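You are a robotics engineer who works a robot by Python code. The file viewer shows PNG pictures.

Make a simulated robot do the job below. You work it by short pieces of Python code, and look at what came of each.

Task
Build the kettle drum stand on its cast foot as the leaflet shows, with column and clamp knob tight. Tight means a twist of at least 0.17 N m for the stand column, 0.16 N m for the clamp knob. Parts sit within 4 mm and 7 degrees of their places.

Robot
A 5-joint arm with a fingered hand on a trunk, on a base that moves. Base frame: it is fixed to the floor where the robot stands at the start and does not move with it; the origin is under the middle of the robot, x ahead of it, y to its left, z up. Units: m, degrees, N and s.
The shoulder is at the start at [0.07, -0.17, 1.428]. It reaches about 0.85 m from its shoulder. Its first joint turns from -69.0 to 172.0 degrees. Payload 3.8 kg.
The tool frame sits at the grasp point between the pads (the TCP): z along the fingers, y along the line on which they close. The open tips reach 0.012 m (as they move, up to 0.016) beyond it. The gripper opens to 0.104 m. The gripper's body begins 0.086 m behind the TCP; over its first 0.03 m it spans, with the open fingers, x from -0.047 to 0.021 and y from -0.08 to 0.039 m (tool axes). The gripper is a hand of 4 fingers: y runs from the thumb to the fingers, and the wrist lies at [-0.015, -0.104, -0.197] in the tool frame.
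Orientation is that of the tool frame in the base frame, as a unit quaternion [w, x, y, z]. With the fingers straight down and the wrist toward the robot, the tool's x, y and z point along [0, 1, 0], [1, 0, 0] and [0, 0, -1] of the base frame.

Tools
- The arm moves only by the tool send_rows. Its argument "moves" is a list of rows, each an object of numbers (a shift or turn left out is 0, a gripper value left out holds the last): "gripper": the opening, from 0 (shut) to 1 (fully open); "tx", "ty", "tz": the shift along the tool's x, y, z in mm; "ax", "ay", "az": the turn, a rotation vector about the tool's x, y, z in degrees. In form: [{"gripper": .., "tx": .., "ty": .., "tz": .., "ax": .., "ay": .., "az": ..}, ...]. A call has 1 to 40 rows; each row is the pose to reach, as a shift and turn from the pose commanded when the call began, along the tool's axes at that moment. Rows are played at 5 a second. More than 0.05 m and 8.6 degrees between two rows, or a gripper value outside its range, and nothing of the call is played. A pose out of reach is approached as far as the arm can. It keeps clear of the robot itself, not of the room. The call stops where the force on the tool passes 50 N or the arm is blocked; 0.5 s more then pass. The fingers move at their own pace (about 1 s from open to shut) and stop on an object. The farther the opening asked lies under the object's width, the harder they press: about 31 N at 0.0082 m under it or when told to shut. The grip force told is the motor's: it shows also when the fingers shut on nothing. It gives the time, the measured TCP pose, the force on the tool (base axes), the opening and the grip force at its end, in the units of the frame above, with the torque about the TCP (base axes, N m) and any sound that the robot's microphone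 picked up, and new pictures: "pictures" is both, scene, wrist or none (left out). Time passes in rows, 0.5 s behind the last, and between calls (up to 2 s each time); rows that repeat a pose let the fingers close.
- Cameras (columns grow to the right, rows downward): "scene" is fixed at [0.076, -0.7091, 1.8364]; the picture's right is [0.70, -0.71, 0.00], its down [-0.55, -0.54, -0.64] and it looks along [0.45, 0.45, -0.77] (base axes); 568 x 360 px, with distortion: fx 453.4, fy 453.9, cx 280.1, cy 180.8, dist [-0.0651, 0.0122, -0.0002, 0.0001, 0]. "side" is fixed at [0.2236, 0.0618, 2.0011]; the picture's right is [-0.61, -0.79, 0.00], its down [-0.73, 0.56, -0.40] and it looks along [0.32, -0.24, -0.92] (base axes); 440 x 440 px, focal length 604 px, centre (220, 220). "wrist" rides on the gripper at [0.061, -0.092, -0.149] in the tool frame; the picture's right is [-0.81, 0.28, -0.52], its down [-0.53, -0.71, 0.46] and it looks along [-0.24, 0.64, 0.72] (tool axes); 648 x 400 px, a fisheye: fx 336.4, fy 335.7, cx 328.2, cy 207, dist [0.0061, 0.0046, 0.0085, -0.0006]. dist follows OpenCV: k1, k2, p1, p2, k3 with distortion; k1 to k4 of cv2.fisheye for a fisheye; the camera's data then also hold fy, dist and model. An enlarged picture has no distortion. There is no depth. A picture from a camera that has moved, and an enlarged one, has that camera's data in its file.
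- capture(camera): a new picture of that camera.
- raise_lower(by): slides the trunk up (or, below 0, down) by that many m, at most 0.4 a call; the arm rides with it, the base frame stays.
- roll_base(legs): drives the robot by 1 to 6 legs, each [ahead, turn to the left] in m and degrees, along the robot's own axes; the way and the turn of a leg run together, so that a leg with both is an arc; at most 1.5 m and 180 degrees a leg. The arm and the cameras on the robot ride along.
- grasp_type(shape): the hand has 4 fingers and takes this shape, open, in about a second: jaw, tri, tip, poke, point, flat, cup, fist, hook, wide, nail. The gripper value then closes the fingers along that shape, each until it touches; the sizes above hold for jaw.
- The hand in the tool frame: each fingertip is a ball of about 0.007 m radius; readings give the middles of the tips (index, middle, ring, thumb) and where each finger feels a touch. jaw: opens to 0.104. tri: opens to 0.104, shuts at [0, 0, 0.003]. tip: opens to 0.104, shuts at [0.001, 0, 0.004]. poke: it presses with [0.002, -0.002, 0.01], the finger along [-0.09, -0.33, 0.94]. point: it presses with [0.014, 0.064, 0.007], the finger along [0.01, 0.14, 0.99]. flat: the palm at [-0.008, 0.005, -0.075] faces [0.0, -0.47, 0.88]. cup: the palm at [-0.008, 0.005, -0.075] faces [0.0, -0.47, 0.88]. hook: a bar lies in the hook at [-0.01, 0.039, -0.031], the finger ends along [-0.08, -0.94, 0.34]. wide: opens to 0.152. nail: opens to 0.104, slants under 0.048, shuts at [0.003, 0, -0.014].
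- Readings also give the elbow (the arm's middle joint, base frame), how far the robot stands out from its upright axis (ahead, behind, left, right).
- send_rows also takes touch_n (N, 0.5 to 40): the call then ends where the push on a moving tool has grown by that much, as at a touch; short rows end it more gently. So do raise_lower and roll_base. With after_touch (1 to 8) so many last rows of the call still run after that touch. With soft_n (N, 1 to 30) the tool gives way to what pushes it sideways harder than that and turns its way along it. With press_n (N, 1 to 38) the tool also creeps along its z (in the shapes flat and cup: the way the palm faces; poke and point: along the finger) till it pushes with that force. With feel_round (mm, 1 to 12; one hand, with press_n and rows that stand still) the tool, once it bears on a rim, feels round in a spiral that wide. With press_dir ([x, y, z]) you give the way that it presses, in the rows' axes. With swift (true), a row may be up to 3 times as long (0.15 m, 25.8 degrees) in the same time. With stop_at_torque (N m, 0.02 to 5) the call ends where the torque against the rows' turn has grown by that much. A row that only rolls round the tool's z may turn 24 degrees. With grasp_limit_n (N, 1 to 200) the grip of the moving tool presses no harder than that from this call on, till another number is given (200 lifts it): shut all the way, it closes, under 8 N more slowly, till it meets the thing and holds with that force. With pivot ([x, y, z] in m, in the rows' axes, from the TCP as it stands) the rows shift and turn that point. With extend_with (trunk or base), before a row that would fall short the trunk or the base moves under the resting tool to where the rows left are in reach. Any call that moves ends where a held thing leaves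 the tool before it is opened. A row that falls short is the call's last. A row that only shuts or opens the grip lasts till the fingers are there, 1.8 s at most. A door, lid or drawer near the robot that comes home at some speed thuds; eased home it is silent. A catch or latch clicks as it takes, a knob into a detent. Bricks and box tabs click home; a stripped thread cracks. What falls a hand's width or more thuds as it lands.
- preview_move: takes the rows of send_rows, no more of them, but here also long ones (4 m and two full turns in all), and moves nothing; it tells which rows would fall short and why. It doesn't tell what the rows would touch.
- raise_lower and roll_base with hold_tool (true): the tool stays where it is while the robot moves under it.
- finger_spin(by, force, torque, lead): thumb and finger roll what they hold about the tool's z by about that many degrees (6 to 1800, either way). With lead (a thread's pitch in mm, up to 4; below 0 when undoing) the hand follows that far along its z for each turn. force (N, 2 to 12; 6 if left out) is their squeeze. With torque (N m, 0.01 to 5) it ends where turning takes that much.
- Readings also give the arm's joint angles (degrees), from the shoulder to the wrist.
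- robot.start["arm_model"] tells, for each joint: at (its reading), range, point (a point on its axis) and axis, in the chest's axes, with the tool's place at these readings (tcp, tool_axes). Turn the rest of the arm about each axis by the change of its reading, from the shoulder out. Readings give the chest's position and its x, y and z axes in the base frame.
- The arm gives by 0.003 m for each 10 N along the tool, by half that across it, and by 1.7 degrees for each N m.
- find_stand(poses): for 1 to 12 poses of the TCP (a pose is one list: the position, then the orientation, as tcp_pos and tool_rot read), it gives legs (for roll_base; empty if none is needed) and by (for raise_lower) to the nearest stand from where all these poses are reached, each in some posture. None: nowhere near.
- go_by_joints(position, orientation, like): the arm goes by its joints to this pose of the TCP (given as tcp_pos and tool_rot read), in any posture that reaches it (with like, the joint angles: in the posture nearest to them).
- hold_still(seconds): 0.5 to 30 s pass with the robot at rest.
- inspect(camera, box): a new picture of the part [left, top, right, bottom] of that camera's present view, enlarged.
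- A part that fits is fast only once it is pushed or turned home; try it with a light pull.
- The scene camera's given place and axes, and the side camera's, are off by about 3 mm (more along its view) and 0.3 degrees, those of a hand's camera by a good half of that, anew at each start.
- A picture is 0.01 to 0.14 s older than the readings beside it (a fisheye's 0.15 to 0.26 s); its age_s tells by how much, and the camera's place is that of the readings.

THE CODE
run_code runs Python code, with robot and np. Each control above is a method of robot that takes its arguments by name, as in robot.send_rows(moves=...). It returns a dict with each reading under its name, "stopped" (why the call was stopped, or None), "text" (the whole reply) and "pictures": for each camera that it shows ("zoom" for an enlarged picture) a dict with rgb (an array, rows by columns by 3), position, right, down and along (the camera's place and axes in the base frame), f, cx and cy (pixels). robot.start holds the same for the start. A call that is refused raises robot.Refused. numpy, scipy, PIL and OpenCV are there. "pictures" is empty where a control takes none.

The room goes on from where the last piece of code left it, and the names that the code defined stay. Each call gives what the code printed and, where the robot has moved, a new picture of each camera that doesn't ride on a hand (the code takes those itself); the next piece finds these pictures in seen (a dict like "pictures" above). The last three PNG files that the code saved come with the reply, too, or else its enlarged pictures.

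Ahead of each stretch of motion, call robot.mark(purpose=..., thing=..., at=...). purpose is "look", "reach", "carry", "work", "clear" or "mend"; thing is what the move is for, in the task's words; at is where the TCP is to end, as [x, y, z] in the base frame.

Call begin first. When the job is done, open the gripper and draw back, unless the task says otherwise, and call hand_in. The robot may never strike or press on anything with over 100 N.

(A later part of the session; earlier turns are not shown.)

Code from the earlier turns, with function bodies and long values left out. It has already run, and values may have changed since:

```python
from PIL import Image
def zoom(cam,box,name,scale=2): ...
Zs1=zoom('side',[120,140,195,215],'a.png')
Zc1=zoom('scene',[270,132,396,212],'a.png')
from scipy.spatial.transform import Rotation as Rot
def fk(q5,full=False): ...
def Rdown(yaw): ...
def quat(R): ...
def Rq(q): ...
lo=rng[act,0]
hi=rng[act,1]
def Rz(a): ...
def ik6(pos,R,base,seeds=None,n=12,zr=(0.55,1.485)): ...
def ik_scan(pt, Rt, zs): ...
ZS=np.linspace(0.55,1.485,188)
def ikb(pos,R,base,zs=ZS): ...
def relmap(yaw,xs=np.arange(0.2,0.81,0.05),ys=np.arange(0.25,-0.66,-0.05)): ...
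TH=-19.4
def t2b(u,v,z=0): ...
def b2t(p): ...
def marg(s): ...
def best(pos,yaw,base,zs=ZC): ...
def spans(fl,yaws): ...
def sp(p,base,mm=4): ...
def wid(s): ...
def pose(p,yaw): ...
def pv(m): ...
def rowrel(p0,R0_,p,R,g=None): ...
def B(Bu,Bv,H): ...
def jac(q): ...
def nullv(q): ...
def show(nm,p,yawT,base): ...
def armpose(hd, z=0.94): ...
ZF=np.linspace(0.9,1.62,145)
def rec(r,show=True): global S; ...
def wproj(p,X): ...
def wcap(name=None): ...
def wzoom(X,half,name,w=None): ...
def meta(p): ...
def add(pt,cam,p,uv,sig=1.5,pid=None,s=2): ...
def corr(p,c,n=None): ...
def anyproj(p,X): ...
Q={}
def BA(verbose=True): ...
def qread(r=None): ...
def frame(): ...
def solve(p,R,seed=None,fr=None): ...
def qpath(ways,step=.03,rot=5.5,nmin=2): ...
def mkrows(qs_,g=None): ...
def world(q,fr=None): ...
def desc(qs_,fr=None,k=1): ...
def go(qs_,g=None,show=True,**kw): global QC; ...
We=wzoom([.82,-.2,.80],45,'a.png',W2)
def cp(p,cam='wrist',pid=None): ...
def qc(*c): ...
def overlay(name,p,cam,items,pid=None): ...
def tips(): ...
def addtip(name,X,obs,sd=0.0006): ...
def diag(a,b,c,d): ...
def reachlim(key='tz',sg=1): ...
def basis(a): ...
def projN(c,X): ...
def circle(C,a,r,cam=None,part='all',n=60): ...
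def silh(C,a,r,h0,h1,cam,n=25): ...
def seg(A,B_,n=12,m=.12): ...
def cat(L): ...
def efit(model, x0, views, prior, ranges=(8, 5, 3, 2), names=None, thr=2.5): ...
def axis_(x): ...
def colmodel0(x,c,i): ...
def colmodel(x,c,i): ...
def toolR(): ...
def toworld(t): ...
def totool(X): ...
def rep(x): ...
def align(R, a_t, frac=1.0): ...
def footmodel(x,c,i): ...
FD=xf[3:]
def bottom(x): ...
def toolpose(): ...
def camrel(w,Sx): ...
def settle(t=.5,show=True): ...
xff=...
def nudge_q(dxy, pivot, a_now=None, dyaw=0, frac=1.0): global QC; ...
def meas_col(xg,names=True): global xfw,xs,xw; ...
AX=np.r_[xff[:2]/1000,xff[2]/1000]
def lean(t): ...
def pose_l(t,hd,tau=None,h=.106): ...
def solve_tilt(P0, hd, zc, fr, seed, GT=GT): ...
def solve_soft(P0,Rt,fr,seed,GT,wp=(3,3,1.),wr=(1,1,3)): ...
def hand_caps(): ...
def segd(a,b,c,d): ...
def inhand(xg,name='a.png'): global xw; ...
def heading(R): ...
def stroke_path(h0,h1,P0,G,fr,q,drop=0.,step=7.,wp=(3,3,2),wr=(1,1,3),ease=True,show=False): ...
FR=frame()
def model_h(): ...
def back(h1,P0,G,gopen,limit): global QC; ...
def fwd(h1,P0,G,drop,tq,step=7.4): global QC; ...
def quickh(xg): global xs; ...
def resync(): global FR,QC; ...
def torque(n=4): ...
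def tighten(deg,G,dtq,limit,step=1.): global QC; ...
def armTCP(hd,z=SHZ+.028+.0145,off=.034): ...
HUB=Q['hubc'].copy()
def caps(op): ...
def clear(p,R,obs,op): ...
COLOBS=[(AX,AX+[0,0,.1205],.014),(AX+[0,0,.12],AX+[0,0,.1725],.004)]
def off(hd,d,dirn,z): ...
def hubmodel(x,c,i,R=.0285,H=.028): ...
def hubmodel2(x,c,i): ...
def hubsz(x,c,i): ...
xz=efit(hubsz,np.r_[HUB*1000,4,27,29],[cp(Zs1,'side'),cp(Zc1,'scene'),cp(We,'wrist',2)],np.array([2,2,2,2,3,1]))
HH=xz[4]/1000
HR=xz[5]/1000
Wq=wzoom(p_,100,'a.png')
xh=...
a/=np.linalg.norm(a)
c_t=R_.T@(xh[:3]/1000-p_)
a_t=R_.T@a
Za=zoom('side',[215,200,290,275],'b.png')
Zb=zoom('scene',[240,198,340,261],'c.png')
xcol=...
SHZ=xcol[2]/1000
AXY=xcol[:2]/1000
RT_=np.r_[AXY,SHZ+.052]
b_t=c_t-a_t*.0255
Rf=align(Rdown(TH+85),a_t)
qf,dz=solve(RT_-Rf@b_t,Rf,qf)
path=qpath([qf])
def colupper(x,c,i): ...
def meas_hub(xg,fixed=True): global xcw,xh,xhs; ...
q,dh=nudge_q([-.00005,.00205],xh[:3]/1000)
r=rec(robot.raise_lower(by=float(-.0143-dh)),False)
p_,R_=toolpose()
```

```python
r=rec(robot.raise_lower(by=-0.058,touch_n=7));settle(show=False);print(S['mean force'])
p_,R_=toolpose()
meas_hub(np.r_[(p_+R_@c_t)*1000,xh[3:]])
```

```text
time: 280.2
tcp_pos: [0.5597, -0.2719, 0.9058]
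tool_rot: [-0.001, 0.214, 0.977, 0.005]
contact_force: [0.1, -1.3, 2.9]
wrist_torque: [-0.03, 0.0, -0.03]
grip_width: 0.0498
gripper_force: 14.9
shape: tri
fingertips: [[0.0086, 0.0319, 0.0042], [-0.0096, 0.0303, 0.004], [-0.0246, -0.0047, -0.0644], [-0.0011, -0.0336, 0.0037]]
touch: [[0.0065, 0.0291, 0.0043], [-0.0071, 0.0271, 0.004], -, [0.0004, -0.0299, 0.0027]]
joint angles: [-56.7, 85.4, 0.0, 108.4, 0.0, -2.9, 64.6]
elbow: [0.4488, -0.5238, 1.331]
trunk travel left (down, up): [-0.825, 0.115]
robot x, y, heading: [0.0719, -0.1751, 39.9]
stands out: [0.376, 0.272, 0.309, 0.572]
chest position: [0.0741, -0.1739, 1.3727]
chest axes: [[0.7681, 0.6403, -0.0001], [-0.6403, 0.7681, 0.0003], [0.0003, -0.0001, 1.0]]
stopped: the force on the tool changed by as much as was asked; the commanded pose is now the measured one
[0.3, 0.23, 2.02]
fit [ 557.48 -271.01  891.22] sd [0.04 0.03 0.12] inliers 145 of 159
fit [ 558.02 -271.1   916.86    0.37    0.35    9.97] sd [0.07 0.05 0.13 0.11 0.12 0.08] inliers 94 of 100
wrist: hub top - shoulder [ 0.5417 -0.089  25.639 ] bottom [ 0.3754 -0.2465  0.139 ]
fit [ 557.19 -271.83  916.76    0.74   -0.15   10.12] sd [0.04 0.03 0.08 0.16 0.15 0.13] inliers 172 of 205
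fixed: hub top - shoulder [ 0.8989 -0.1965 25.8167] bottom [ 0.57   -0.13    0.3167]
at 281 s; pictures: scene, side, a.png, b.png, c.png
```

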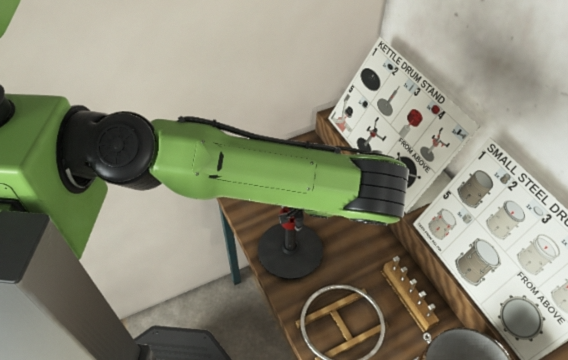

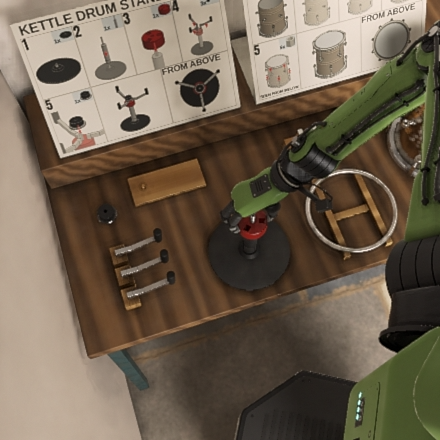

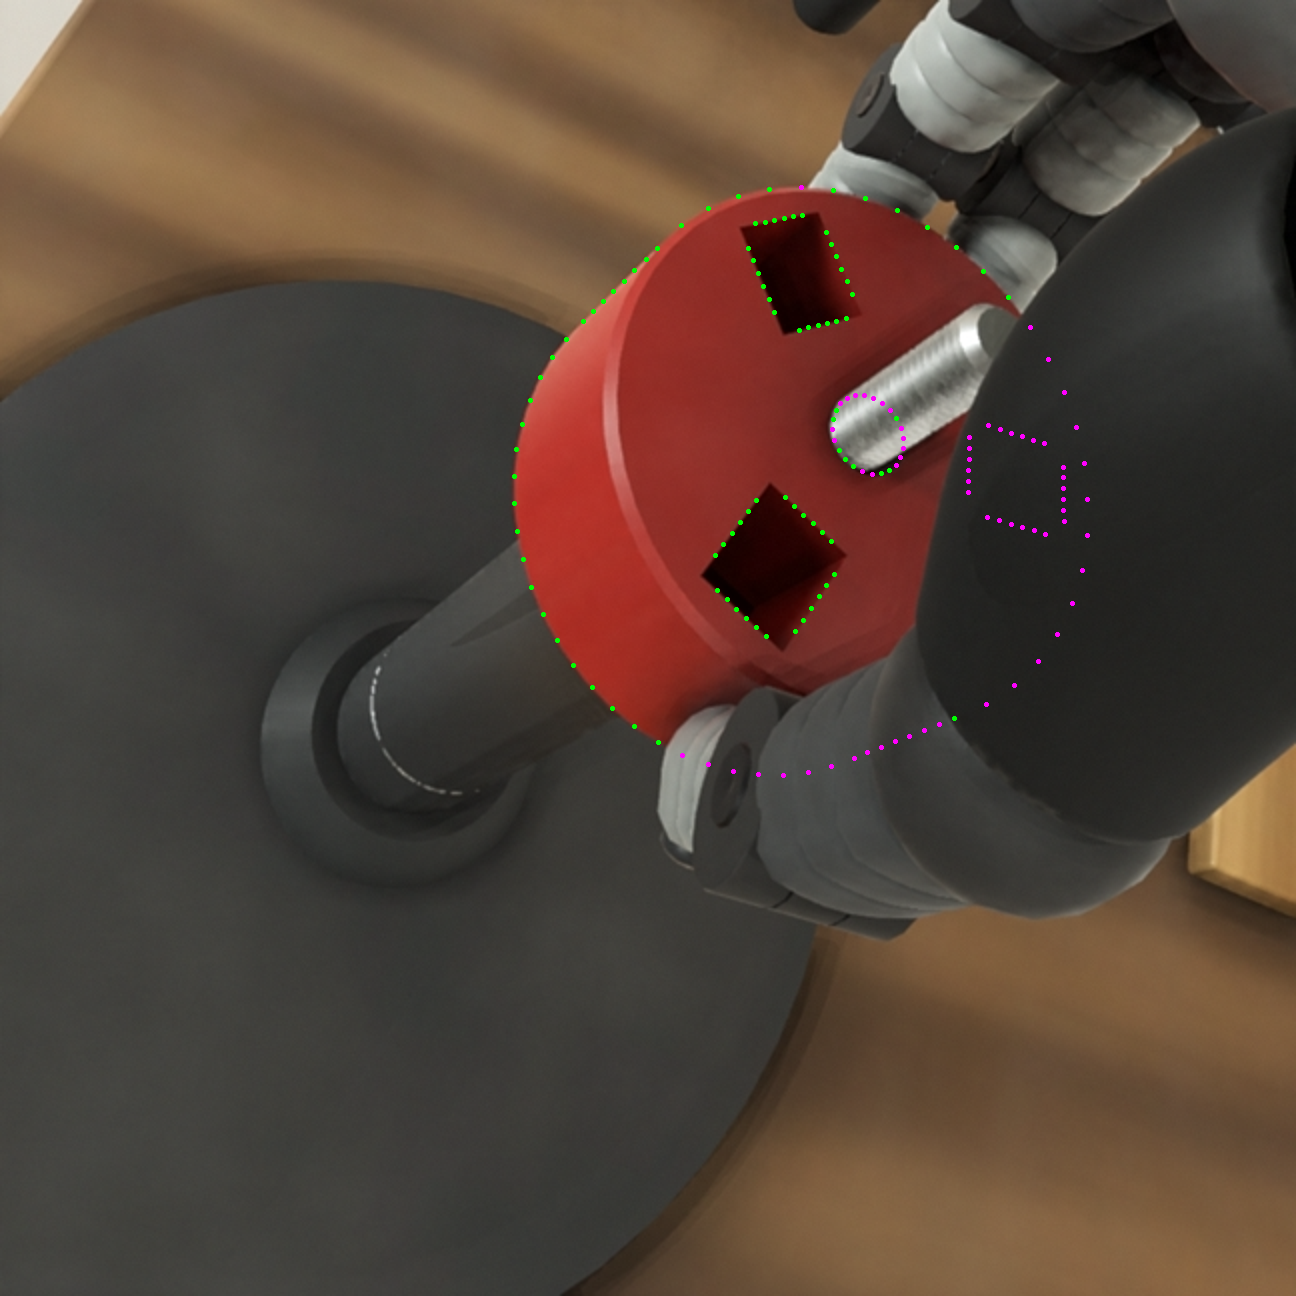

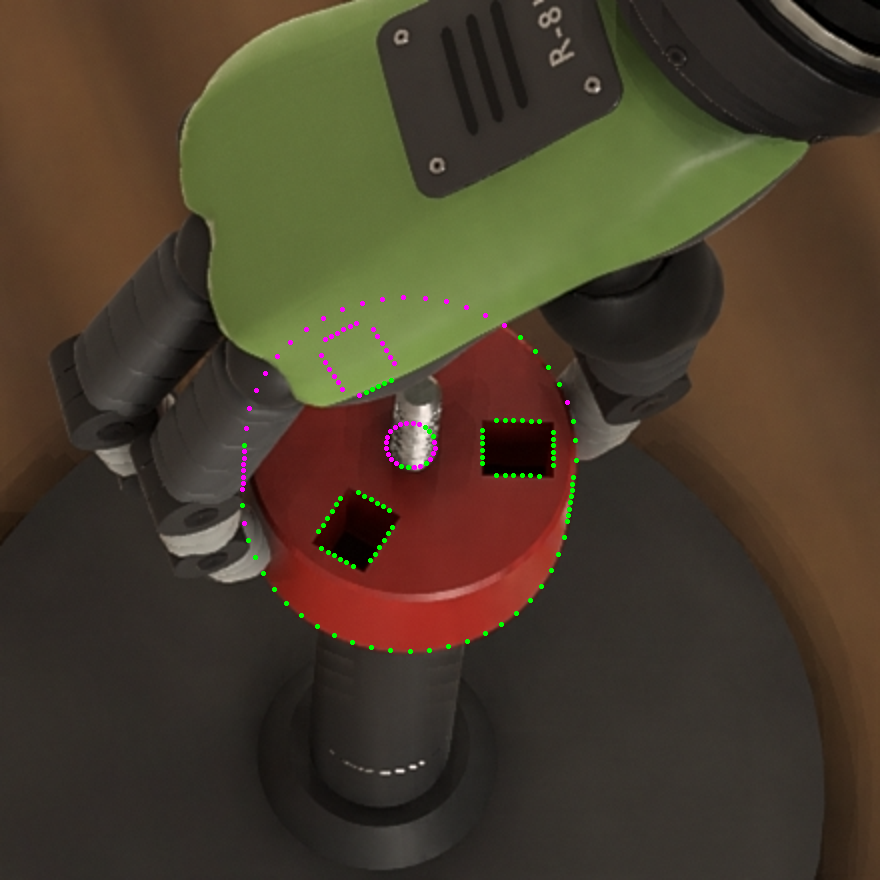

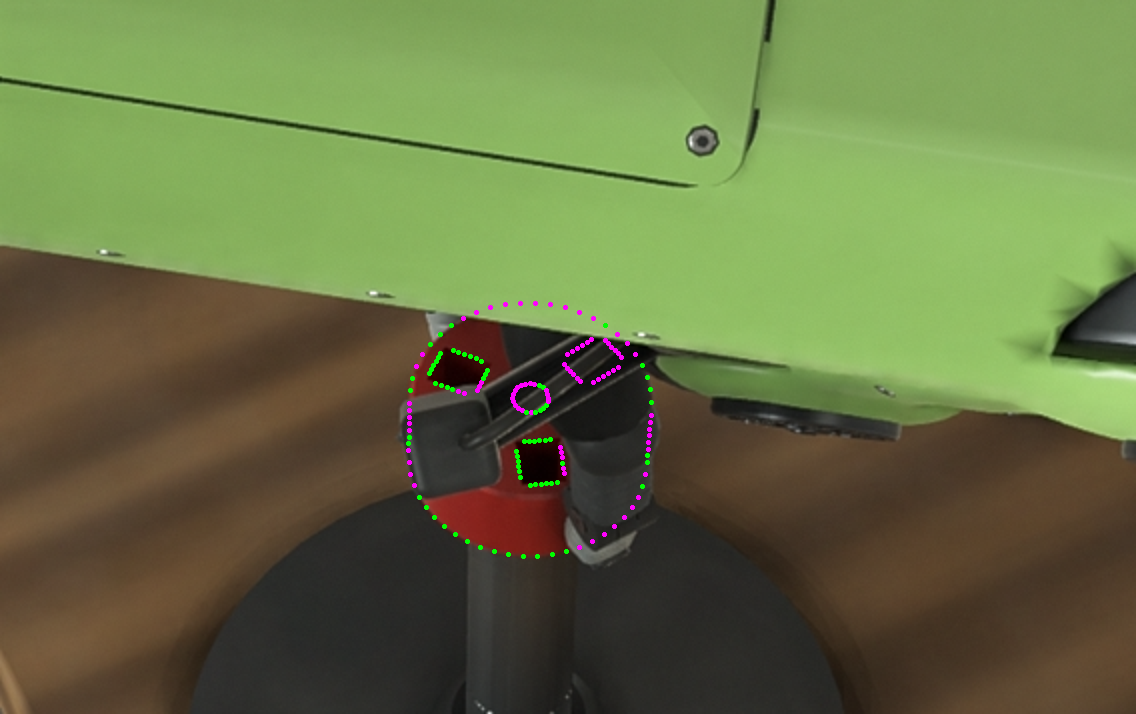

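```python
import inspect as _i
print(COLOBS, xh, xhs, xcol)
for c in ['scene','side']:
    p=robot.capture(camera=c)['pictures'][c]
    im=Image.fromarray(p['rgb']);im.resize((im.width*2,im.height*2),Image.BICUBIC).save(c+'.png')
wcap('w.png')
```

```text
[(array([ 0.5563, -0.2717,  0.7707]), array([ 0.5563, -0.2717,  0.8912]), 0.014), (array([ 0.5563, -0.2717,  0.8907]), array([ 0.5563, -0.2717,  0.9432]), 0.004)] [ 558.0222 -271.0985  916.8572    0.3737    0.354     9.9661] [ 557.1932 -271.832   916.757     0.7391   -0.1495   10.1155] [ 556.2942 -271.6355  890.9403    0.007     0.0749]
at 281 s; pictures: scene.png, side.png, w.png
```

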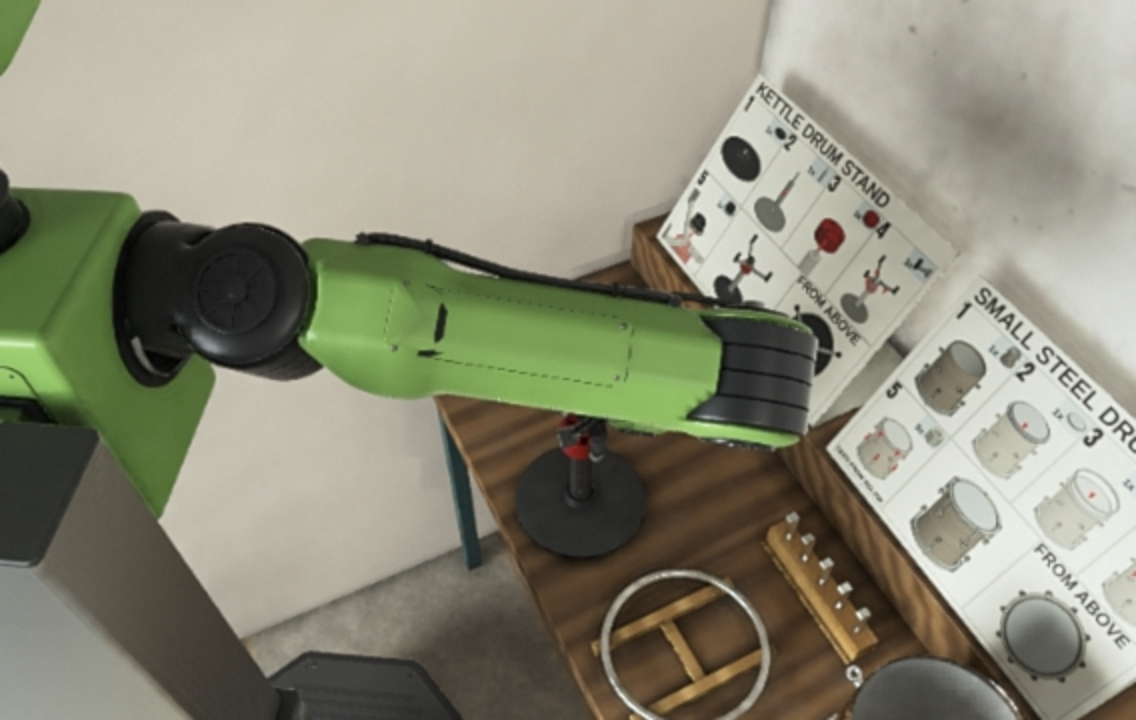

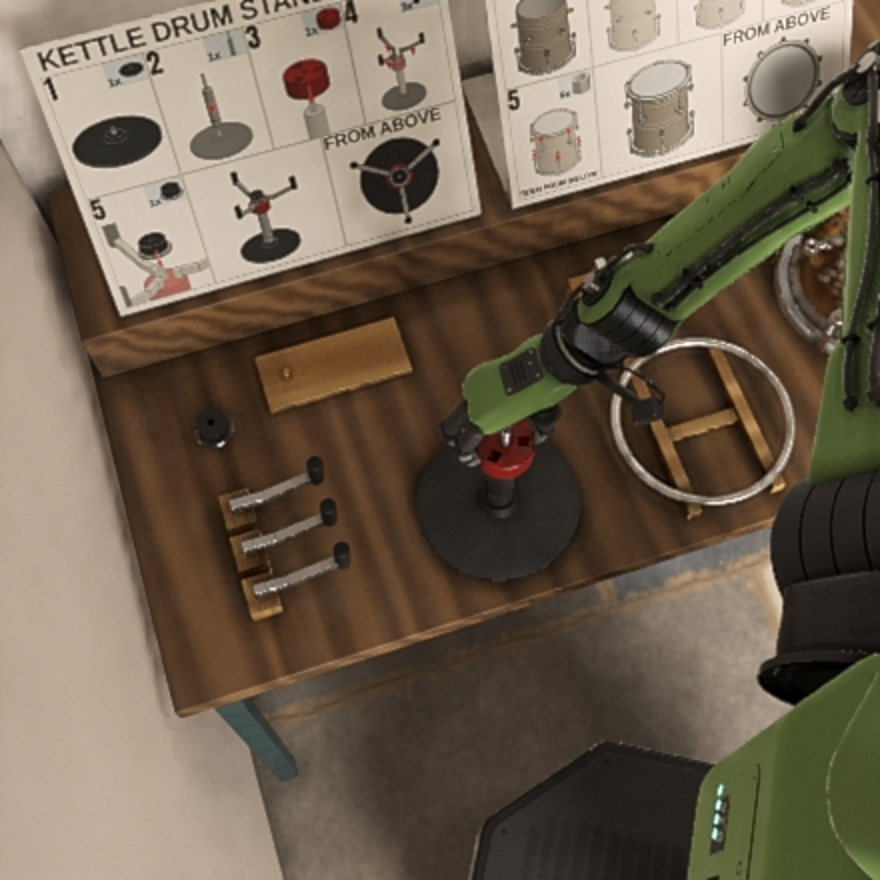

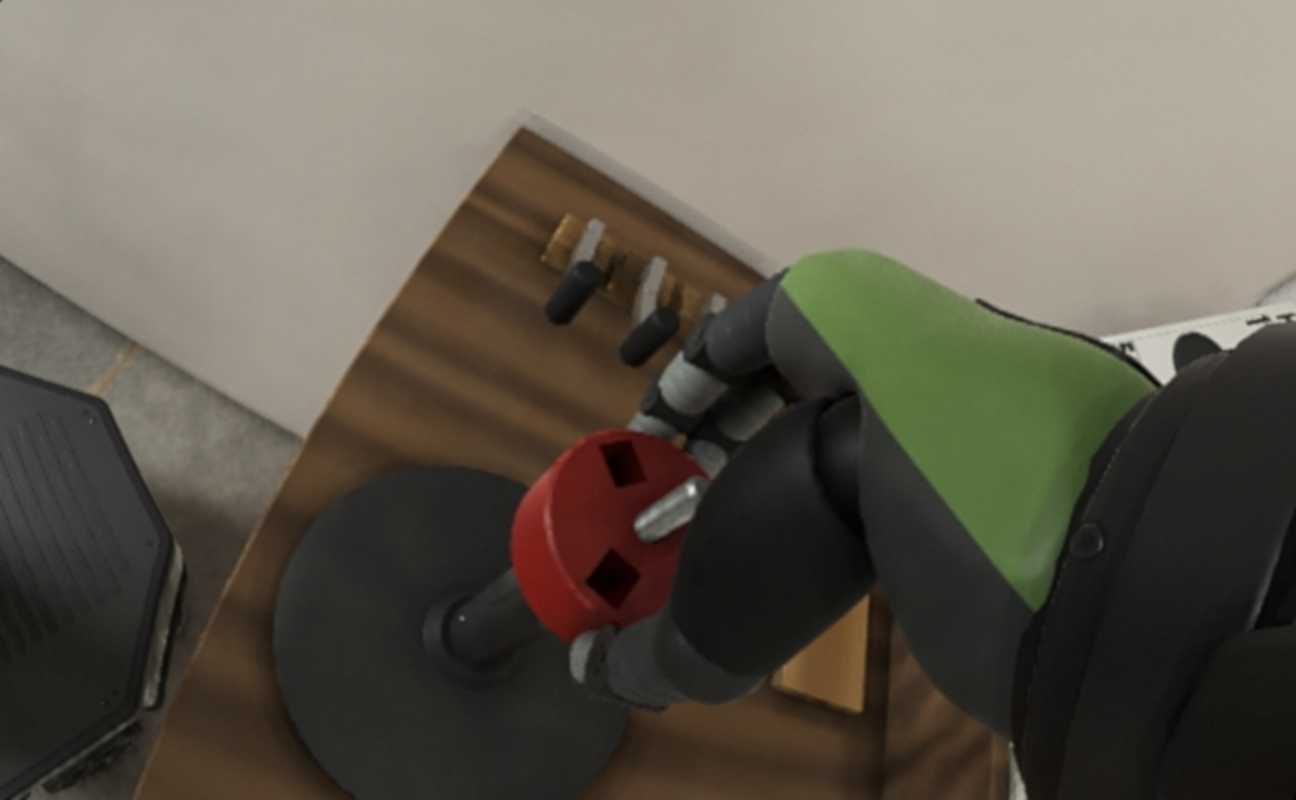

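```python
resync()
for k in Q: print(k,b2t(Q[k]).round(4))
print(ZS,ZF,lo,hi)
zoom('side',[165,0,235,70],'a.png');zoom('side',[155,60,245,120],'b.png');zoom('side',[35,85,110,160],'c.png');
```

```text
a1bend [ 0.1907 -0.1404  0.7782]
a1peg [ 0.1904 -0.1105  0.7802]
a1tip [ 0.1903 -0.203   0.8231]
a2bend [ 0.1406 -0.1405  0.7785]
a2peg [ 0.1404 -0.1106  0.7803]
a2tip [ 0.1405 -0.2032  0.8229]
a3bend [ 0.0905 -0.1406  0.7784]
a3peg [ 0.0904 -0.1109  0.7802]
a3tip [ 0.0907 -0.2033  0.8225]
boss [ 0.1145 -0.3844  0.7707]
colsh [ 0.3362 -0.2036  0.869 ]
coltip [ 0.3363 -0.2034  0.9215]
hubA [ 0.3583 -0.2669  0.7761]
hubB [ 0.3309 -0.2855  0.7768]
hubC [ 0.3287 -0.2525  0.7762]
hubc [ 0.3393 -0.2682  0.7764]
knob [ 0.3018 -0.1066  0.7603]
leafBL [ 0.4223 -0.0477  0.8355]
leafBR [ 0.4252 -0.4681  0.833 ]
leafTL [ 0.575  -0.0484  1.0921]
rack1 [ 0.2105 -0.0931  0.7641]
rack3 [ 0.0706 -0.094   0.7645]
stud [ 0.1145 -0.3843  0.7845]
ix2 [ 0.356  -0.1718  1.1802]
ix3 [ 0.3568 -0.1708  0.9183]
th2 [ 0.3252 -0.2373  1.1815]
th3 [ 0.3256 -0.236   0.9196]
[0.55  0.555 0.56  0.565 0.57  0.575 0.58  0.585 0.59  0.595 0.6   0.605 0.61  0.615 0.62  0.625 0.63  0.635 0.64  0.645 0.65  0.655 0.66  0.665 0.67  0.675
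 0.68  0.685 0.69  0.695 0.7   0.705 0.71  0.715 0.72  0.725 0.73  0.735 0.74  0.745 0.75  0.755 0.76  0.765 0.77  0.775 0.78  0.785 0.79  0.795 0.8   0.805
 0.81  0.815 0.82  0.825 0.83  0.835 0.84  0.845 0.85  0.855 0.86  0.865 0.87  0.875 0.88  0.885 0.89  0.895 0.9   0.905 0.91  0.915 0.92  0.925 0.93  0.935
 0.94  0.945 0.95  0.955 0.96  0.965 0.97  0.975 0.98  0.985 0.99  0.995 1.    1.005 1.01  1.015 1.02  1.025 1.03  1.035 1.04  1.045 1.05  1.055 1.06  1.065
 1.07  1.075 1.08  1.085 1.09  1.095 1.1   1.105 1.11  1.115 1.12  1.125 1.13  1.135 1.14  1.145 1.15  1.155 1.16  1.165 1.17  1.175 1.18  1.185 1.19  1.195
 1.2   1.205 1.21  1.215 1.22  1.225 1.23  1.235 1.24  1.245 1.25  1.255 1.26  1.265 1.27  1.275 1.28  1.285 1.29  1.295 1.3   1.305 1.31  1.315 1.32  1.325
 1.33  1.335 1.34  1.345 1.35  1.355 1.36  1.365 1.37  1.375 1.38  1.385 1.39  1.395 1.4   1.405 1.41  1.415 1.42  1.425 1.43  1.435 1.44  1.445 1.45  1.455
 1.46  1.465 1.47  1.475 1.48  1.485] [0.9   0.905 0.91  0.915 0.92  0.925 0.93  0.935 0.94  0.945 0.95  0.955 0.96  0.965 0.97  0.975 0.98  0.985 0.99  0.995 1.    1.005 1.01  1.015 1.02  1.025
 1.03  1.035 1.04  1.045 1.05  1.055 1.06  1.065 1.07  1.075 1.08  1.085 1.09  1.095 1.1   1.105 1.11  1.115 1.12  1.125 1.13  1.135 1.14  1.145 1.15  1.155
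 1.16  1.165 1.17  1.175 1.18  1.185 1.19  1.195 1.2   1.205 1.21  1.215 1.22  1.225 1.23  1.235 1.24  1.245 1.25  1.255 1.26  1.265 1.27  1.275 1.28  1.285
 1.29  1.295 1.3   1.305 1.31  1.315 1.32  1.325 1.33  1.335 1.34  1.345 1.35  1.355 1.36  1.365 1.37  1.375 1.38  1.385 1.39  1.395 1.4   1.405 1.41  1.415
 1.42  1.425 1.43  1.435 1.44  1.445 1.45  1.455 1.46  1.465 1.47  1.475 1.48  1.485 1.49  1.495 1.5   1.505 1.51  1.515 1.52  1.525 1.53  1.535 1.54  1.545
 1.55  1.555 1.56  1.565 1.57  1.575 1.58  1.585 1.59  1.595 1.6   1.605 1.61  1.615 1.62 ] [ -66.  -23.    2. -115. -172.] [170. 147. 144. 115. 172.]
at 281 s; pictures: a.png, b.png, c.png
```

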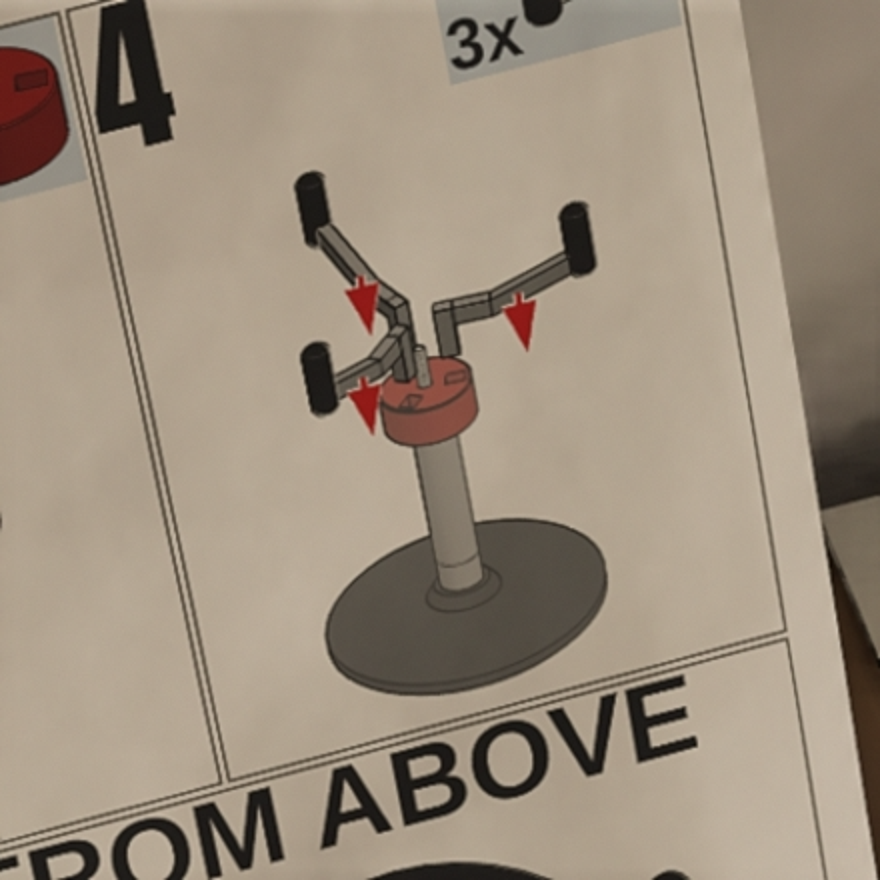

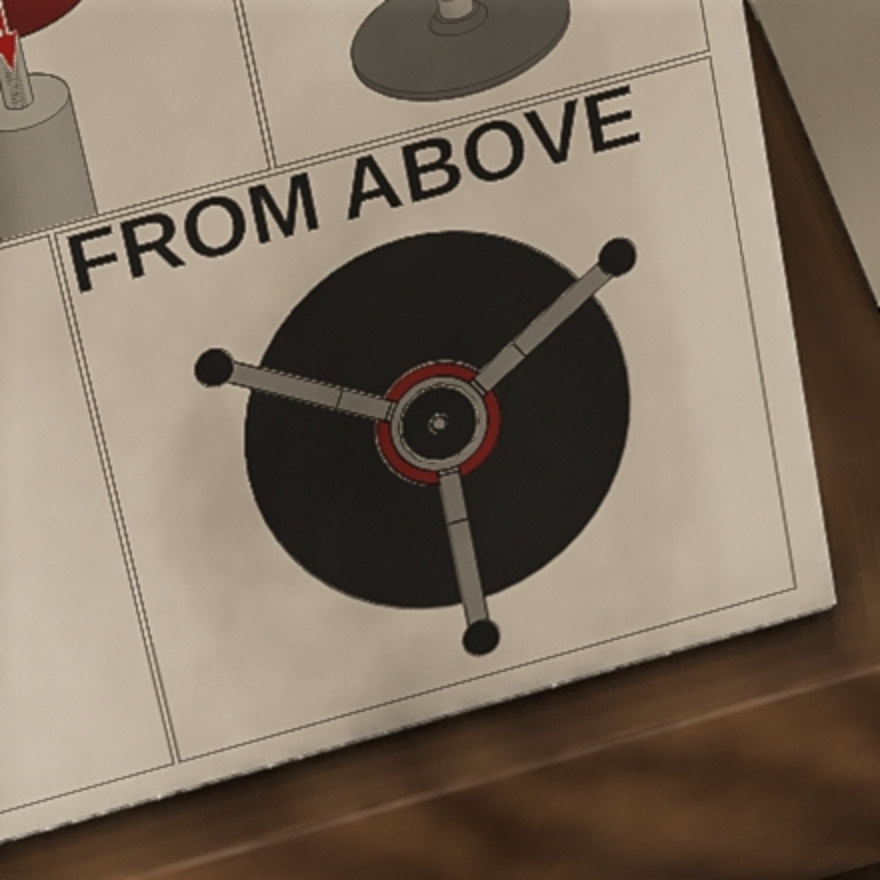

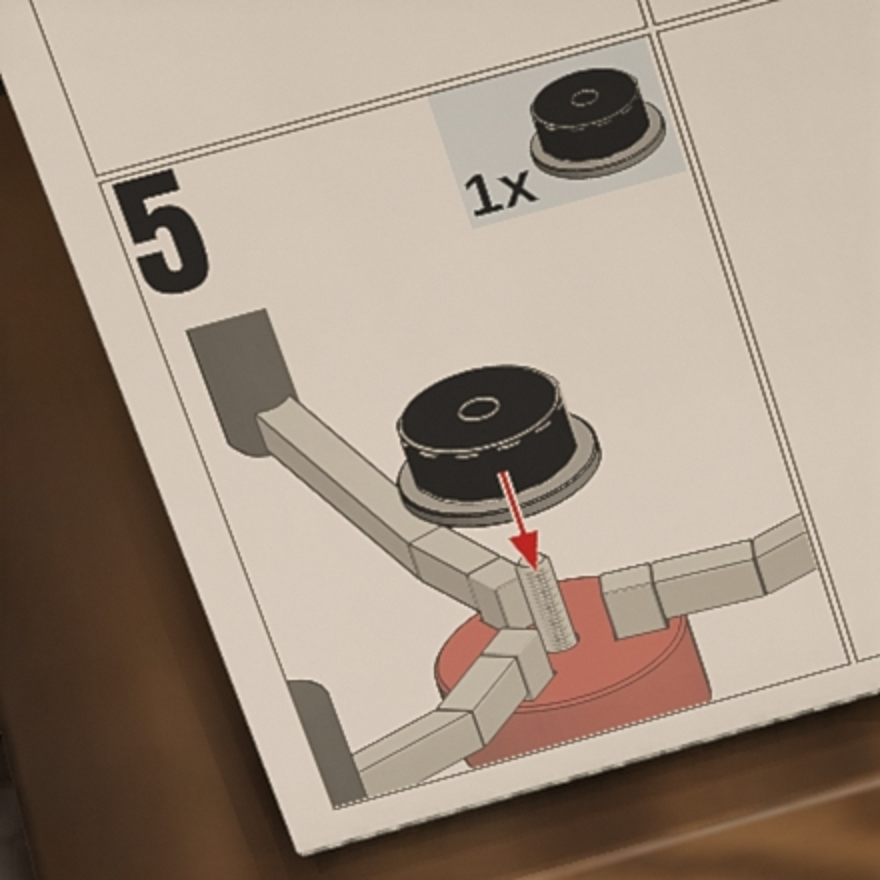

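```python
ZZ=np.arange(0.9,1.4851,.005)
def best(p,R,base,zs=ZZ):
    s=ikb(p,R,base,zs)
    if not s: return None
    return max(s,key=marg)
def pickTCP(k,off=.015,dz=0): 
    t=b2t(Q[k+'peg']);return t2b(t[0],t[1]-off,0.7802-.005+.004+dz)
bx,by=0.0737,-0.174
for H in range(55,101,5):
    base=(bx,by,H+TH)
    pk=[best(pickTCP(k),Rdown(TH),base) for k in('a1','a2','a3')]
    s=''
    for hd in range(-180,180,10):
        b=best(armTCP(hd),Rdown(TH+hd),base,np.arange(.9,1.455,.005))
        s+='  .' if b is None else '%3d'%min(99,marg(b))
    print(H,[None if b is None else (int(marg(b)),round(b[5],2)) for b in pk]);print('   ',s)
print('   ',''.join('%3d'%(h//10) for h in range(-180,180,10)))
```

```text
55 [None, None, None]
      .  .  .  .  .  .  .  .  .  .  .  .  .  .  .  .  5 12 17  .  3 10 13 13 12 11 11 10  9  8  8  6  5  3  0  .
60 [None, None, None]
      .  .  .  .  .  .  .  .  .  .  .  .  .  .  .  4 14 16 18 21 20 19 16 14 12 11 10  8  7  6  5  3  1  .  .  .
65 [None, None, None]
      .  .  .  .  .  .  .  .  .  .  .  .  .  1  6 13 20 19 18  .  .  .  .  .  . 11  9  8  6  4  2  1  .  .  .  .
70 [None, None, None]
      .  .  .  .  .  .  .  .  .  .  .  .  .  .  . 21 24 18  7  .  .  .  .  .  .  .  .  7  5  3  1  .  .  .  .  .
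75 [(19, np.float64(1.2)), None, None]
      .  .  .  .  .  .  .  .  .  .  .  .  .  .  .  .  . 11  .  .  .  .  .  .  .  .  .  .  .  2  0  .  .  .  .  .
80 [(33, np.float64(1.28)), (17, np.float64(1.22)), None]
      .  .  .  .  .  .  .  .  .  .  .  .  .  .  .  .  .  5  .  .  .  .  .  .  .  .  .  .  .  .  0  .  .  .  .  .
85 [(43, np.float64(1.34)), (29, np.float64(1.29)), (13, np.float64(1.23))]
      .  .  .  .  .  .  .  .  .  .  .  .  .  .  .  .  .  .  .  .  .  .  .  .  .  .  .  .  .  .  .  .  .  .  .  .
90 [(41, np.float64(1.38)), (39, np.float64(1.34)), (24, np.float64(1.29))]
      .  .  .  .  .  .  .  .  .  .  .  .  .  .  .  .  .  .  .  .  .  .  .  .  .  .  .  .  .  .  .  .  .  .  .  .
95 [(30, np.float64(1.42)), (47, np.float64(1.39)), (33, np.float64(1.34))]
      .  .  .  .  .  .  .  .  .  .  .  .  .  .  .  .  .  .  .  .  .  .  .  .  .  .  .  .  .  .  .  .  .  .  .  .
100 [(17, np.float64(1.45)), (40, np.float64(1.42)), (41, np.float64(1.38))]
      .  .  .  .  .  .  .  .  .  .  .  .  .  .  .  .  .  .  .  .  .  .  .  .  .  .  .  .  .  .  .  .  .  .  .  .
    -18-17-16-15-14-13-12-11-10 -9 -8 -7 -6 -5 -4 -3 -2 -1  0  1  2  3  4  5  6  7  8  9 10 11 12 13 14 15 16 17
at 281 s; pictures: none, as the robot has not moved
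```

```python
import time
def Ry(a): return Rot.from_euler('y',a,degrees=True).as_matrix()
def Rx(a): return Rot.from_euler('x',a,degrees=True).as_matrix()
ZC=np.arange(0.85,1.4851,.01);ZI=np.arange(0.9,1.451,.01)
t0=time.time();res=[]
for beta in (0,-15,15):
  for u in np.arange(-.58,-.29,.04):
    for v in np.arange(-.34,-.75,-.05):
      b=t2b(u,v)
      for H in range(20,131,5):
        base=(b[0],b[1],H+TH);m=99
        for k in('a1','a3'):
            s=best(pickTCP(k),Rdown(TH)@Ry(beta),base,ZC)
            m=min(m,-1 if s is None else marg(s))
            if m<5: break
        if m<5: continue
        ms=[]
        for hd in range(-180,180,15):
            s=best(armTCP(hd),Rdown(TH+hd)@Ry(beta),base,ZI);ms.append(-1 if s is None else marg(s))
        ms=np.array(ms);pair=np.minimum(ms,np.roll(ms,-8));run=np.min([np.roll(ms,-j) for j in range(9)],0)
        res.append((beta,round(u,2),round(v,2),H,round(m),round(pair.max()),round(run.max()),-180+15*pair.argmax(),int((ms>3).sum())))
  print(beta,time.time()-t0,len(res))
  if time.time()-t0>40: break
res.sort(key=lambda r:-min(r[4],r[5])-r[8]*.1)
for r in res[:25]: print([float(x) for x in r])
```

```text
0 4.1431190967559814 183
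-15 6.983507871627808 290
15 11.687841892242432 505
[15.0, -0.58, -0.44, 55.0, 22.0, 19.0, -1.0, -45.0, 7.0]
[15.0, -0.58, -0.49, 60.0, 26.0, 18.0, -1.0, -45.0, 7.0]
[15.0, -0.54, -0.39, 50.0, 22.0, 17.0, -1.0, -45.0, 9.0]
[15.0, -0.58, -0.49, 65.0, 23.0, 16.0, -1.0, -75.0, 10.0]
[15.0, -0.58, -0.54, 70.0, 23.0, 15.0, -1.0, -75.0, 9.0]
[15.0, -0.5, -0.49, 65.0, 17.0, 14.0, 7.0, -60.0, 13.0]
[15.0, -0.5, -0.44, 60.0, 21.0, 14.0, 7.0, -60.0, 12.0]
[15.0, -0.5, -0.54, 70.0, 14.0, 14.0, 6.0, -60.0, 11.0]
[15.0, -0.5, -0.34, 50.0, 22.0, 13.0, 5.0, -60.0, 12.0]
[15.0, -0.5, -0.39, 55.0, 27.0, 13.0, 6.0, -60.0, 12.0]
[15.0, -0.54, -0.54, 70.0, 19.0, 13.0, -1.0, -75.0, 8.0]
[15.0, -0.46, -0.34, 50.0, 14.0, 12.0, 12.0, -60.0, 13.0]
[15.0, -0.54, -0.49, 65.0, 11.0, 11.0, -1.0, -75.0, 10.0]
[15.0, -0.42, -0.34, 55.0, 13.0, 10.0, -1.0, -60.0, 8.0]
[15.0, -0.54, -0.44, 60.0, 9.0, 15.0, -1.0, -60.0, 11.0]
[15.0, -0.42, -0.44, 70.0, 20.0, 9.0, -1.0, -45.0, 4.0]
[15.0, -0.38, -0.59, 85.0, 8.0, 9.0, -1.0, -30.0, 5.0]
[15.0, -0.42, -0.39, 65.0, 23.0, 8.0, -1.0, -45.0, 4.0]
[15.0, -0.38, -0.54, 85.0, 20.0, 8.0, -1.0, -30.0, 3.0]
[15.0, -0.46, -0.69, 90.0, 22.0, 7.0, -1.0, 15.0, 9.0]
[15.0, -0.5, -0.54, 75.0, 14.0, 7.0, -1.0, 0.0, 7.0]
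[15.0, -0.46, -0.39, 60.0, 26.0, 7.0, -1.0, -30.0, 6.0]
[15.0, -0.42, -0.34, 60.0, 22.0, 7.0, -1.0, -45.0, 4.0]
[15.0, -0.42, -0.49, 75.0, 20.0, 7.0, -1.0, -30.0, 4.0]
[15.0, -0.3, -0.74, 105.0, 17.0, 7.0, -1.0, 0.0, 4.0]
at 281 s; pictures: none, as the robot has not moved
```

```python
BET=(-20,-10,0,10,20,30);HDS=np.arange(-180,180,10)
def evalstand(u,v,H):
    b=t2b(u,v);base=(b[0],b[1],H+TH);PK=np.full((len(BET),3),-1.);IN=np.full((len(BET),36),-1.)
    for i,beta in enumerate(BET):
        for j,k in enumerate(('a1','a2','a3')):
            s=best(pickTCP(k),Rdown(TH)@Ry(beta),base,ZC);PK[i,j]=-1 if s is None else marg(s)
        if PK[i].max()<4: continue
        for j,hd in enumerate(HDS):
            s=best(armTCP(hd),Rdown(TH+hd)@Ry(beta),base,ZI);IN[i,j]=-1 if s is None else marg(s)
    return PK,IN
for H in (55,59.3,65,70,75,80):
    PK,IN=evalstand(-.375,-.45,H)
    print('H',H)
    for i,beta in enumerate(BET):
        if PK[i].max()>=4: print('%3d'%beta,'%3d%3d%3d |'%tuple(PK[i]),''.join('  .' if m<0 else '%3d'%m for m in IN[i]))
print(' '*15,''.join('%3d'%(h//10) for h in HDS))
```

```text
H 55
 30  36 -1 -1 |   .  .  .  .  .  .  .  .  .  .  .  .  .  .  .  .  .  .  .  .  . 18 16 14 13 12 11 11 10  9  8  5  1  .  .  .
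H 59.3
 20  16 -1 -1 |   .  .  .  .  .  .  .  .  .  .  .  .  .  .  .  1  .  .  .  .  .  . 15 13 11 10  8  7  6  4  3  0  .  .  .  .
 30  42 20 -1 |   .  .  .  .  .  .  .  .  .  .  .  .  .  .  .  .  .  .  .  .  .  . 16 14 12 10  9  8  7  5  3  0  .  .  .  .
H 65
 10   7 -1 -1 |   .  .  .  .  .  .  .  .  .  .  .  .  .  2 11 14 13  .  .  .  .  .  .  .  .  9  7  6  4  2  0  .  .  .  .  .
 20  36 13 -1 |   .  .  .  .  .  .  .  .  .  .  .  .  .  0  4  4  .  .  .  .  .  .  .  . 11  9  7  5  3  1  .  .  .  .  .  .
 30  46 27  7 |   .  .  .  .  .  .  .  .  .  .  .  .  .  .  .  .  .  .  .  .  .  .  . 14 11  9  7  6  4  2  .  .  .  .  .  .
H 70
 10  28  6 -1 |   .  .  .  .  .  .  .  .  .  .  .  .  7 11 18 17  9  .  .  .  .  .  .  .  .  .  7  5  3  1  .  .  .  .  .  .
 20  46 28  3 |   .  .  .  .  .  .  .  .  .  .  .  .  .  8  7  .  .  .  .  .  .  .  .  .  .  9  6  4  2  0  .  .  .  .  .  .
 30  48 29 13 |   .  .  .  .  .  .  .  .  .  .  .  .  .  .  .  .  .  .  .  .  .  .  .  . 11  9  6  4  2  .  .  .  .  .  .  .
H 75
  0  21  1 -1 |   .  .  .  .  .  .  .  .  .  .  .  .  .  .  .  .  . 11  .  .  .  .  .  .  .  .  .  .  .  2  0  .  .  .  .  .
 10  39 23  0 |   .  .  .  .  .  .  .  .  .  .  .  .  .  .  . 13  .  .  .  .  .  .  .  .  .  .  .  .  2  0  .  .  .  .  .  .
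 20  52 34 18 |   .  .  .  .  .  .  .  .  .  .  .  4  8  8  3  .  .  .  .  .  .  .  .  .  .  .  6  3  1  .  .  .  .  .  .  .
 30  -1 31 15 |   .  .  .  .  .  .  .  .  .  .  .  .  .  .  .  .  .  .  .  .  .  .  .  .  .  9  6  3  0  .  .  .  .  .  .  .
H 80
-10  15 -1 -1 |   .  .  .  .  .  .  .  .  .  .  .  .  .  .  .  .  .  .  .  .  .  .  .  .  .  .  .  .  .  .  .  .  .  .  .  .
  0  34 19 -1 |   .  .  .  .  .  .  .  .  .  .  .  .  .  .  .  .  .  4  .  .  .  .  .  .  .  .  .  .  .  .  .  .  .  .  .  .
 10  48 33 16 |   .  .  .  .  .  .  .  .  .  .  .  .  .  .  .  8  .  .  .  .  .  .  .  .  .  .  .  .  .  .  .  .  .  .  .  .
 20  55 38 22 |   .  .  .  .  .  .  .  .  .  .  .  .  3  2  .  .  .  .  .  .  .  .  .  .  .  .  .  3  0  .  .  .  .  .  .  .
 30  -1 31 17 |   .  .  .  .  .  .  .  .  .  .  .  .  .  .  .  .  .  .  .  .  .  .  .  .  .  .  6  3  0  .  .  .  .  .  .  .
                -18-17-16-15-14-13-12-11-10 -9 -8 -7 -6 -5 -4 -3 -2 -1  0  1  2  3  4  5  6  7  8  9 10 11 12 13 14 15 16 17
at 281 s; pictures: none, as the robot has not moved
```

```python
t0=time.time();ST={}
todo=[(round(u,2),round(v,2),H) for u in np.arange(-.62,-.33,.04) for v in np.arange(-.33,-.66,-.04) for H in range(30,91,5)]
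def work(tmax=50):
    t0=time.time()
    for k in todo:
        if k in ST: continue
        ST[k]=evalstand(*k)
        if time.time()-t0>tmax: break
    print(len(ST),len(todo))
work()
```

```text
936 936
at 281 s; pictures: none, as the robot has not moved
```

```python
import itertools
def score(PK,IN,bs=range(len(BET))):
    # M[arm,hd]: best margin over lean
    M=np.max([np.minimum(PK[i][:,None],IN[i][None,:]) for i in bs],0)
    tr=max((min(M[p[0],j],M[p[1],(j+12)%36],M[p[2],(j+24)%36]),j) for j in range(36) for p in itertools.permutations(range(3)))
    # run: one lean, insertion at one end, swing 120 deg
    rn=(-1,0,0)
    for i in bs:
        r=np.min([np.roll(IN[i],-j) for j in range(13)],0);j=r.argmax();m=min(r[j],PK[i].min())
        if m>rn[0]: rn=(m,BET[i],HDS[j])
    return tr,rn
L=[(k,)+score(*v) for k,v in ST.items()]
for l in sorted(L,key=lambda l:-l[1][0])[:5]: print('triple',l)
for l in sorted(L,key=lambda l:-l[2][0])[:14]:
    k=l[0];PK,IN=ST[k];i=BET.index(l[2][1]);print([float(x) for x in k],'%3d'%BET[i],'%3d%3d%3d |'%tuple(PK[i]),''.join('  .' if m<0 else '%3d'%m for m in IN[i][6:]))
print(' '*35,''.join('%3d'%(h//10) for h in HDS[6:]))
```

```text
triple ((np.float64(-0.54), np.float64(-0.53), 70), (np.float64(5.969086278407374), 31), (np.float64(1.1534584365637244), 10, np.int64(10)))
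triple ((np.float64(-0.54), np.float64(-0.41), 55), (np.float64(2.6002815371048342), 31), (-1, 0, 0))
triple ((np.float64(-0.54), np.float64(-0.33), 45), (np.float64(2.2856286089585183), 28), (-1, 0, 0))
triple ((np.float64(-0.54), np.float64(-0.53), 75), (np.float64(2.282424954438426), 32), (np.float64(4.8758297774268655), 10, np.int64(10)))
triple ((np.float64(-0.54), np.float64(-0.49), 65), (np.float64(2.204016608586329), 30), (-1, 0, 0))
[-0.5, -0.41, 55.0]  20  15 43 35 |   .  .  .  .  .  2 14 26 36 37  . 14 19 19 18 17 16 15 14 14 13 13 12 11  9  5  0  .  .  .
[-0.5, -0.45, 60.0]  20  20 46 33 |   .  .  .  .  .  2 13 24 36 37  . 11 20 20 19 18 16 15 14 14 13 12 12 10  9  6  1  .  .  .
[-0.5, -0.57, 65.0]  30  10 45 27 |   .  .  .  .  .  .  .  2 19 29 34 37 23 24 23 22 21 20 20 21 22 25  .  .  .  .  .  .  .  .
[-0.46, -0.33, 45.0]  20  29 38 22 |   .  .  .  .  .  . 12 23 26  . 27 22 20 19 17 16 15 14 13 12 12 11 10  8  5  1  .  .  .  .
[-0.5, -0.53, 70.0]  20  15 43 36 |   .  .  .  .  0  6 14 23 33  .  .  . 19 22 21 19 18 16 15 14 13 12 11 10  9  7  3  .  .  .
[-0.5, -0.57, 75.0]  20   9 37 39 |   .  .  .  .  5 10 16 24  .  .  .  . 15 23 22 20 18 17 16 15 14 13 12 11 10  8  5  0  .  .
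[-0.5, -0.49, 65.0]  20  19 48 34 |   .  .  .  .  .  3 13 23 34 37  .  6 20 21 20 18 17 16 15 14 13 12 11 10  9  6  2  .  .  .
[-0.5, -0.61, 70.0]  30   8 41 31 |   .  .  .  .  .  .  .  2 19 32 36 37 22 25 24 22 21 21 20 20 21 24  .  .  .  .  .  .  .  .
[-0.46, -0.45, 55.0]  30  20 40 27 |   .  .  .  .  .  .  .  8 13 15  .  .  . 26 22 20 18 17 17 16 16 17 17 17 15  7  5  .  .  .
[-0.46, -0.49, 60.0]  30  31 43 24 |   .  .  .  .  .  .  .  4 14 16  .  .  .  . 24 21 19 18 17 16 16 16 16 16 16  9  7  .  .  .
[-0.54, -0.33, 50.0]  10  18 45 36 |   .  .  . 10  .  .  .  .  .  .  .  .  6 11 13 14 14 13 13 13 12 12 11 10  9  6  0  .  .  .
[-0.54, -0.49, 70.0]  10  10 34 38 |   .  .  .  .  .  .  .  .  .  .  .  .  .  7 12 14 14 14 13 13 12 11 10  9  7  5  2  .  .  .
[-0.46, -0.37, 50.0]  20  40 41 14 |   .  .  .  .  .  .  8 21 24 27 22  . 23 20 18 16 15 14 13 12 11 10  9  8  5  1  .  .  .  .
[-0.54, -0.37, 55.0]  10  20 46 34 |   .  .  .  .  .  .  .  .  .  .  .  .  5 10 13 14 14 13 13 12 12 11 10  9  7  5  0  .  .  .
                                    -12-11-10 -9 -8 -7 -6 -5 -4 -3 -2 -1  0  1  2  3  4  5  6  7  8  9 10 11 12 13 14 15 16 17
at 281 s; pictures: none, as the robot has not moved
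```

```python
KN=np.array([AXY[0],AXY[1],0.945]);KP=Q['knob']+[0,0,-.004]
def strokerange(base,P=KN,tol=1.3):
    sols=[]
    for hd in range(-60,150,15):
        for s in ikb(P,Rdown(TH+hd),base,ZC):
            if marg(s)>3 and s[5]<1.47: sols.append((hd,s))
    out=(0,)
    for hd,s in sols:
        fr=(np.array([base[0],base[1],s[5]]),base[2]);ends=[]
        for sg in(1,-1):
            q=s[:5];h=hd
            while abs(h-hd)<200:
                q2,e=solve_soft(P,Rdown(TH+h+sg*8),fr,q,np.zeros(3))
                if np.hypot(e[3],e[4])>tol or np.abs(e[:3]).max()>.5 or marg(np.r_[q2,0])<1 or np.abs(q2-q).max()>16: break
                q=q2;h+=sg*8
            ends.append(h)
        if ends[0]-ends[1]>out[0]: out=(ends[0]-ends[1],ends[1],ends[0],round(s[5],3))
    return out
def knobpick(base):
    r=[(marg(s),hd,s[5]) for hd in range(-30,150,10) for s in ikb(KP,Rdown(TH+hd),base,ZC)]
    return (np.round(max(r),2).tolist(),min(x[1] for x in r if x[0]>0),max(x[1] for x in r if x[0]>0)) if r else None
t0=time.time()
for k in [(-.375,-.45,59.3),(-.5,-.45,60),(-.5,-.49,65),(-.5,-.53,70),(-.46,-.49,65),(-.46,-.53,70),(-.46,-.57,75),(-.46,-.45,60),(-.46,-.45,55),(-.42,-.53,70),(-.42,-.53,65),(-.44,-.56,66),(-.54,-.49,70),(-.54,-.53,70)]:
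    b=t2b(k[0],k[1]);base=(b[0],b[1],k[2]+TH)
    print(k,'stroke',strokerange(base),'pick',knobpick(base),round(time.time()-t0))
```

```text
(-0.375, -0.45, 59.3) stroke (24, 52, 76, np.float64(1.415)) pick ([41.71, 20.0, 1.16], 20, 70) 1
(-0.5, -0.45, 60) stroke (48, -76, -28, np.float64(1.457)) pick ([6.84, 20.0, 0.95], 20, 20) 2
(-0.5, -0.49, 65) stroke (8, 52, 60, np.float64(1.4)) pick None 2
(-0.5, -0.53, 70) stroke (8, 52, 60, np.float64(1.406)) pick None 2
(-0.46, -0.49, 65) stroke (48, -62, -14, np.float64(1.461)) pick ([21.94, 20.0, 0.91], 20, 50) 3
(-0.46, -0.53, 70) stroke (16, 52, 68, np.float64(1.417)) pick ([13.26, 20.0, 0.97], 20, 30) 3
Traceback (most recent call last):
  File "code86", line 25, in <module>
    print(k,'stroke',strokerange(base),'pick',knobpick(base),round(time.time()-t0))
                                              ~~~~~~~~^^^^^^
  File "code86", line 21, in knobpick
    return (np.round(max(r),2).tolist(),min(x[1] for x in r if x[0]>0),max(x[1] for x in r if x[0]>0)) if r else None
                                        ~~~^^^^^^^^^^^^^^^^^^^^^^^^^^^
ValueError: min() iterable argument is empty
at 281 s; pictures: none, as the robot has not moved
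```

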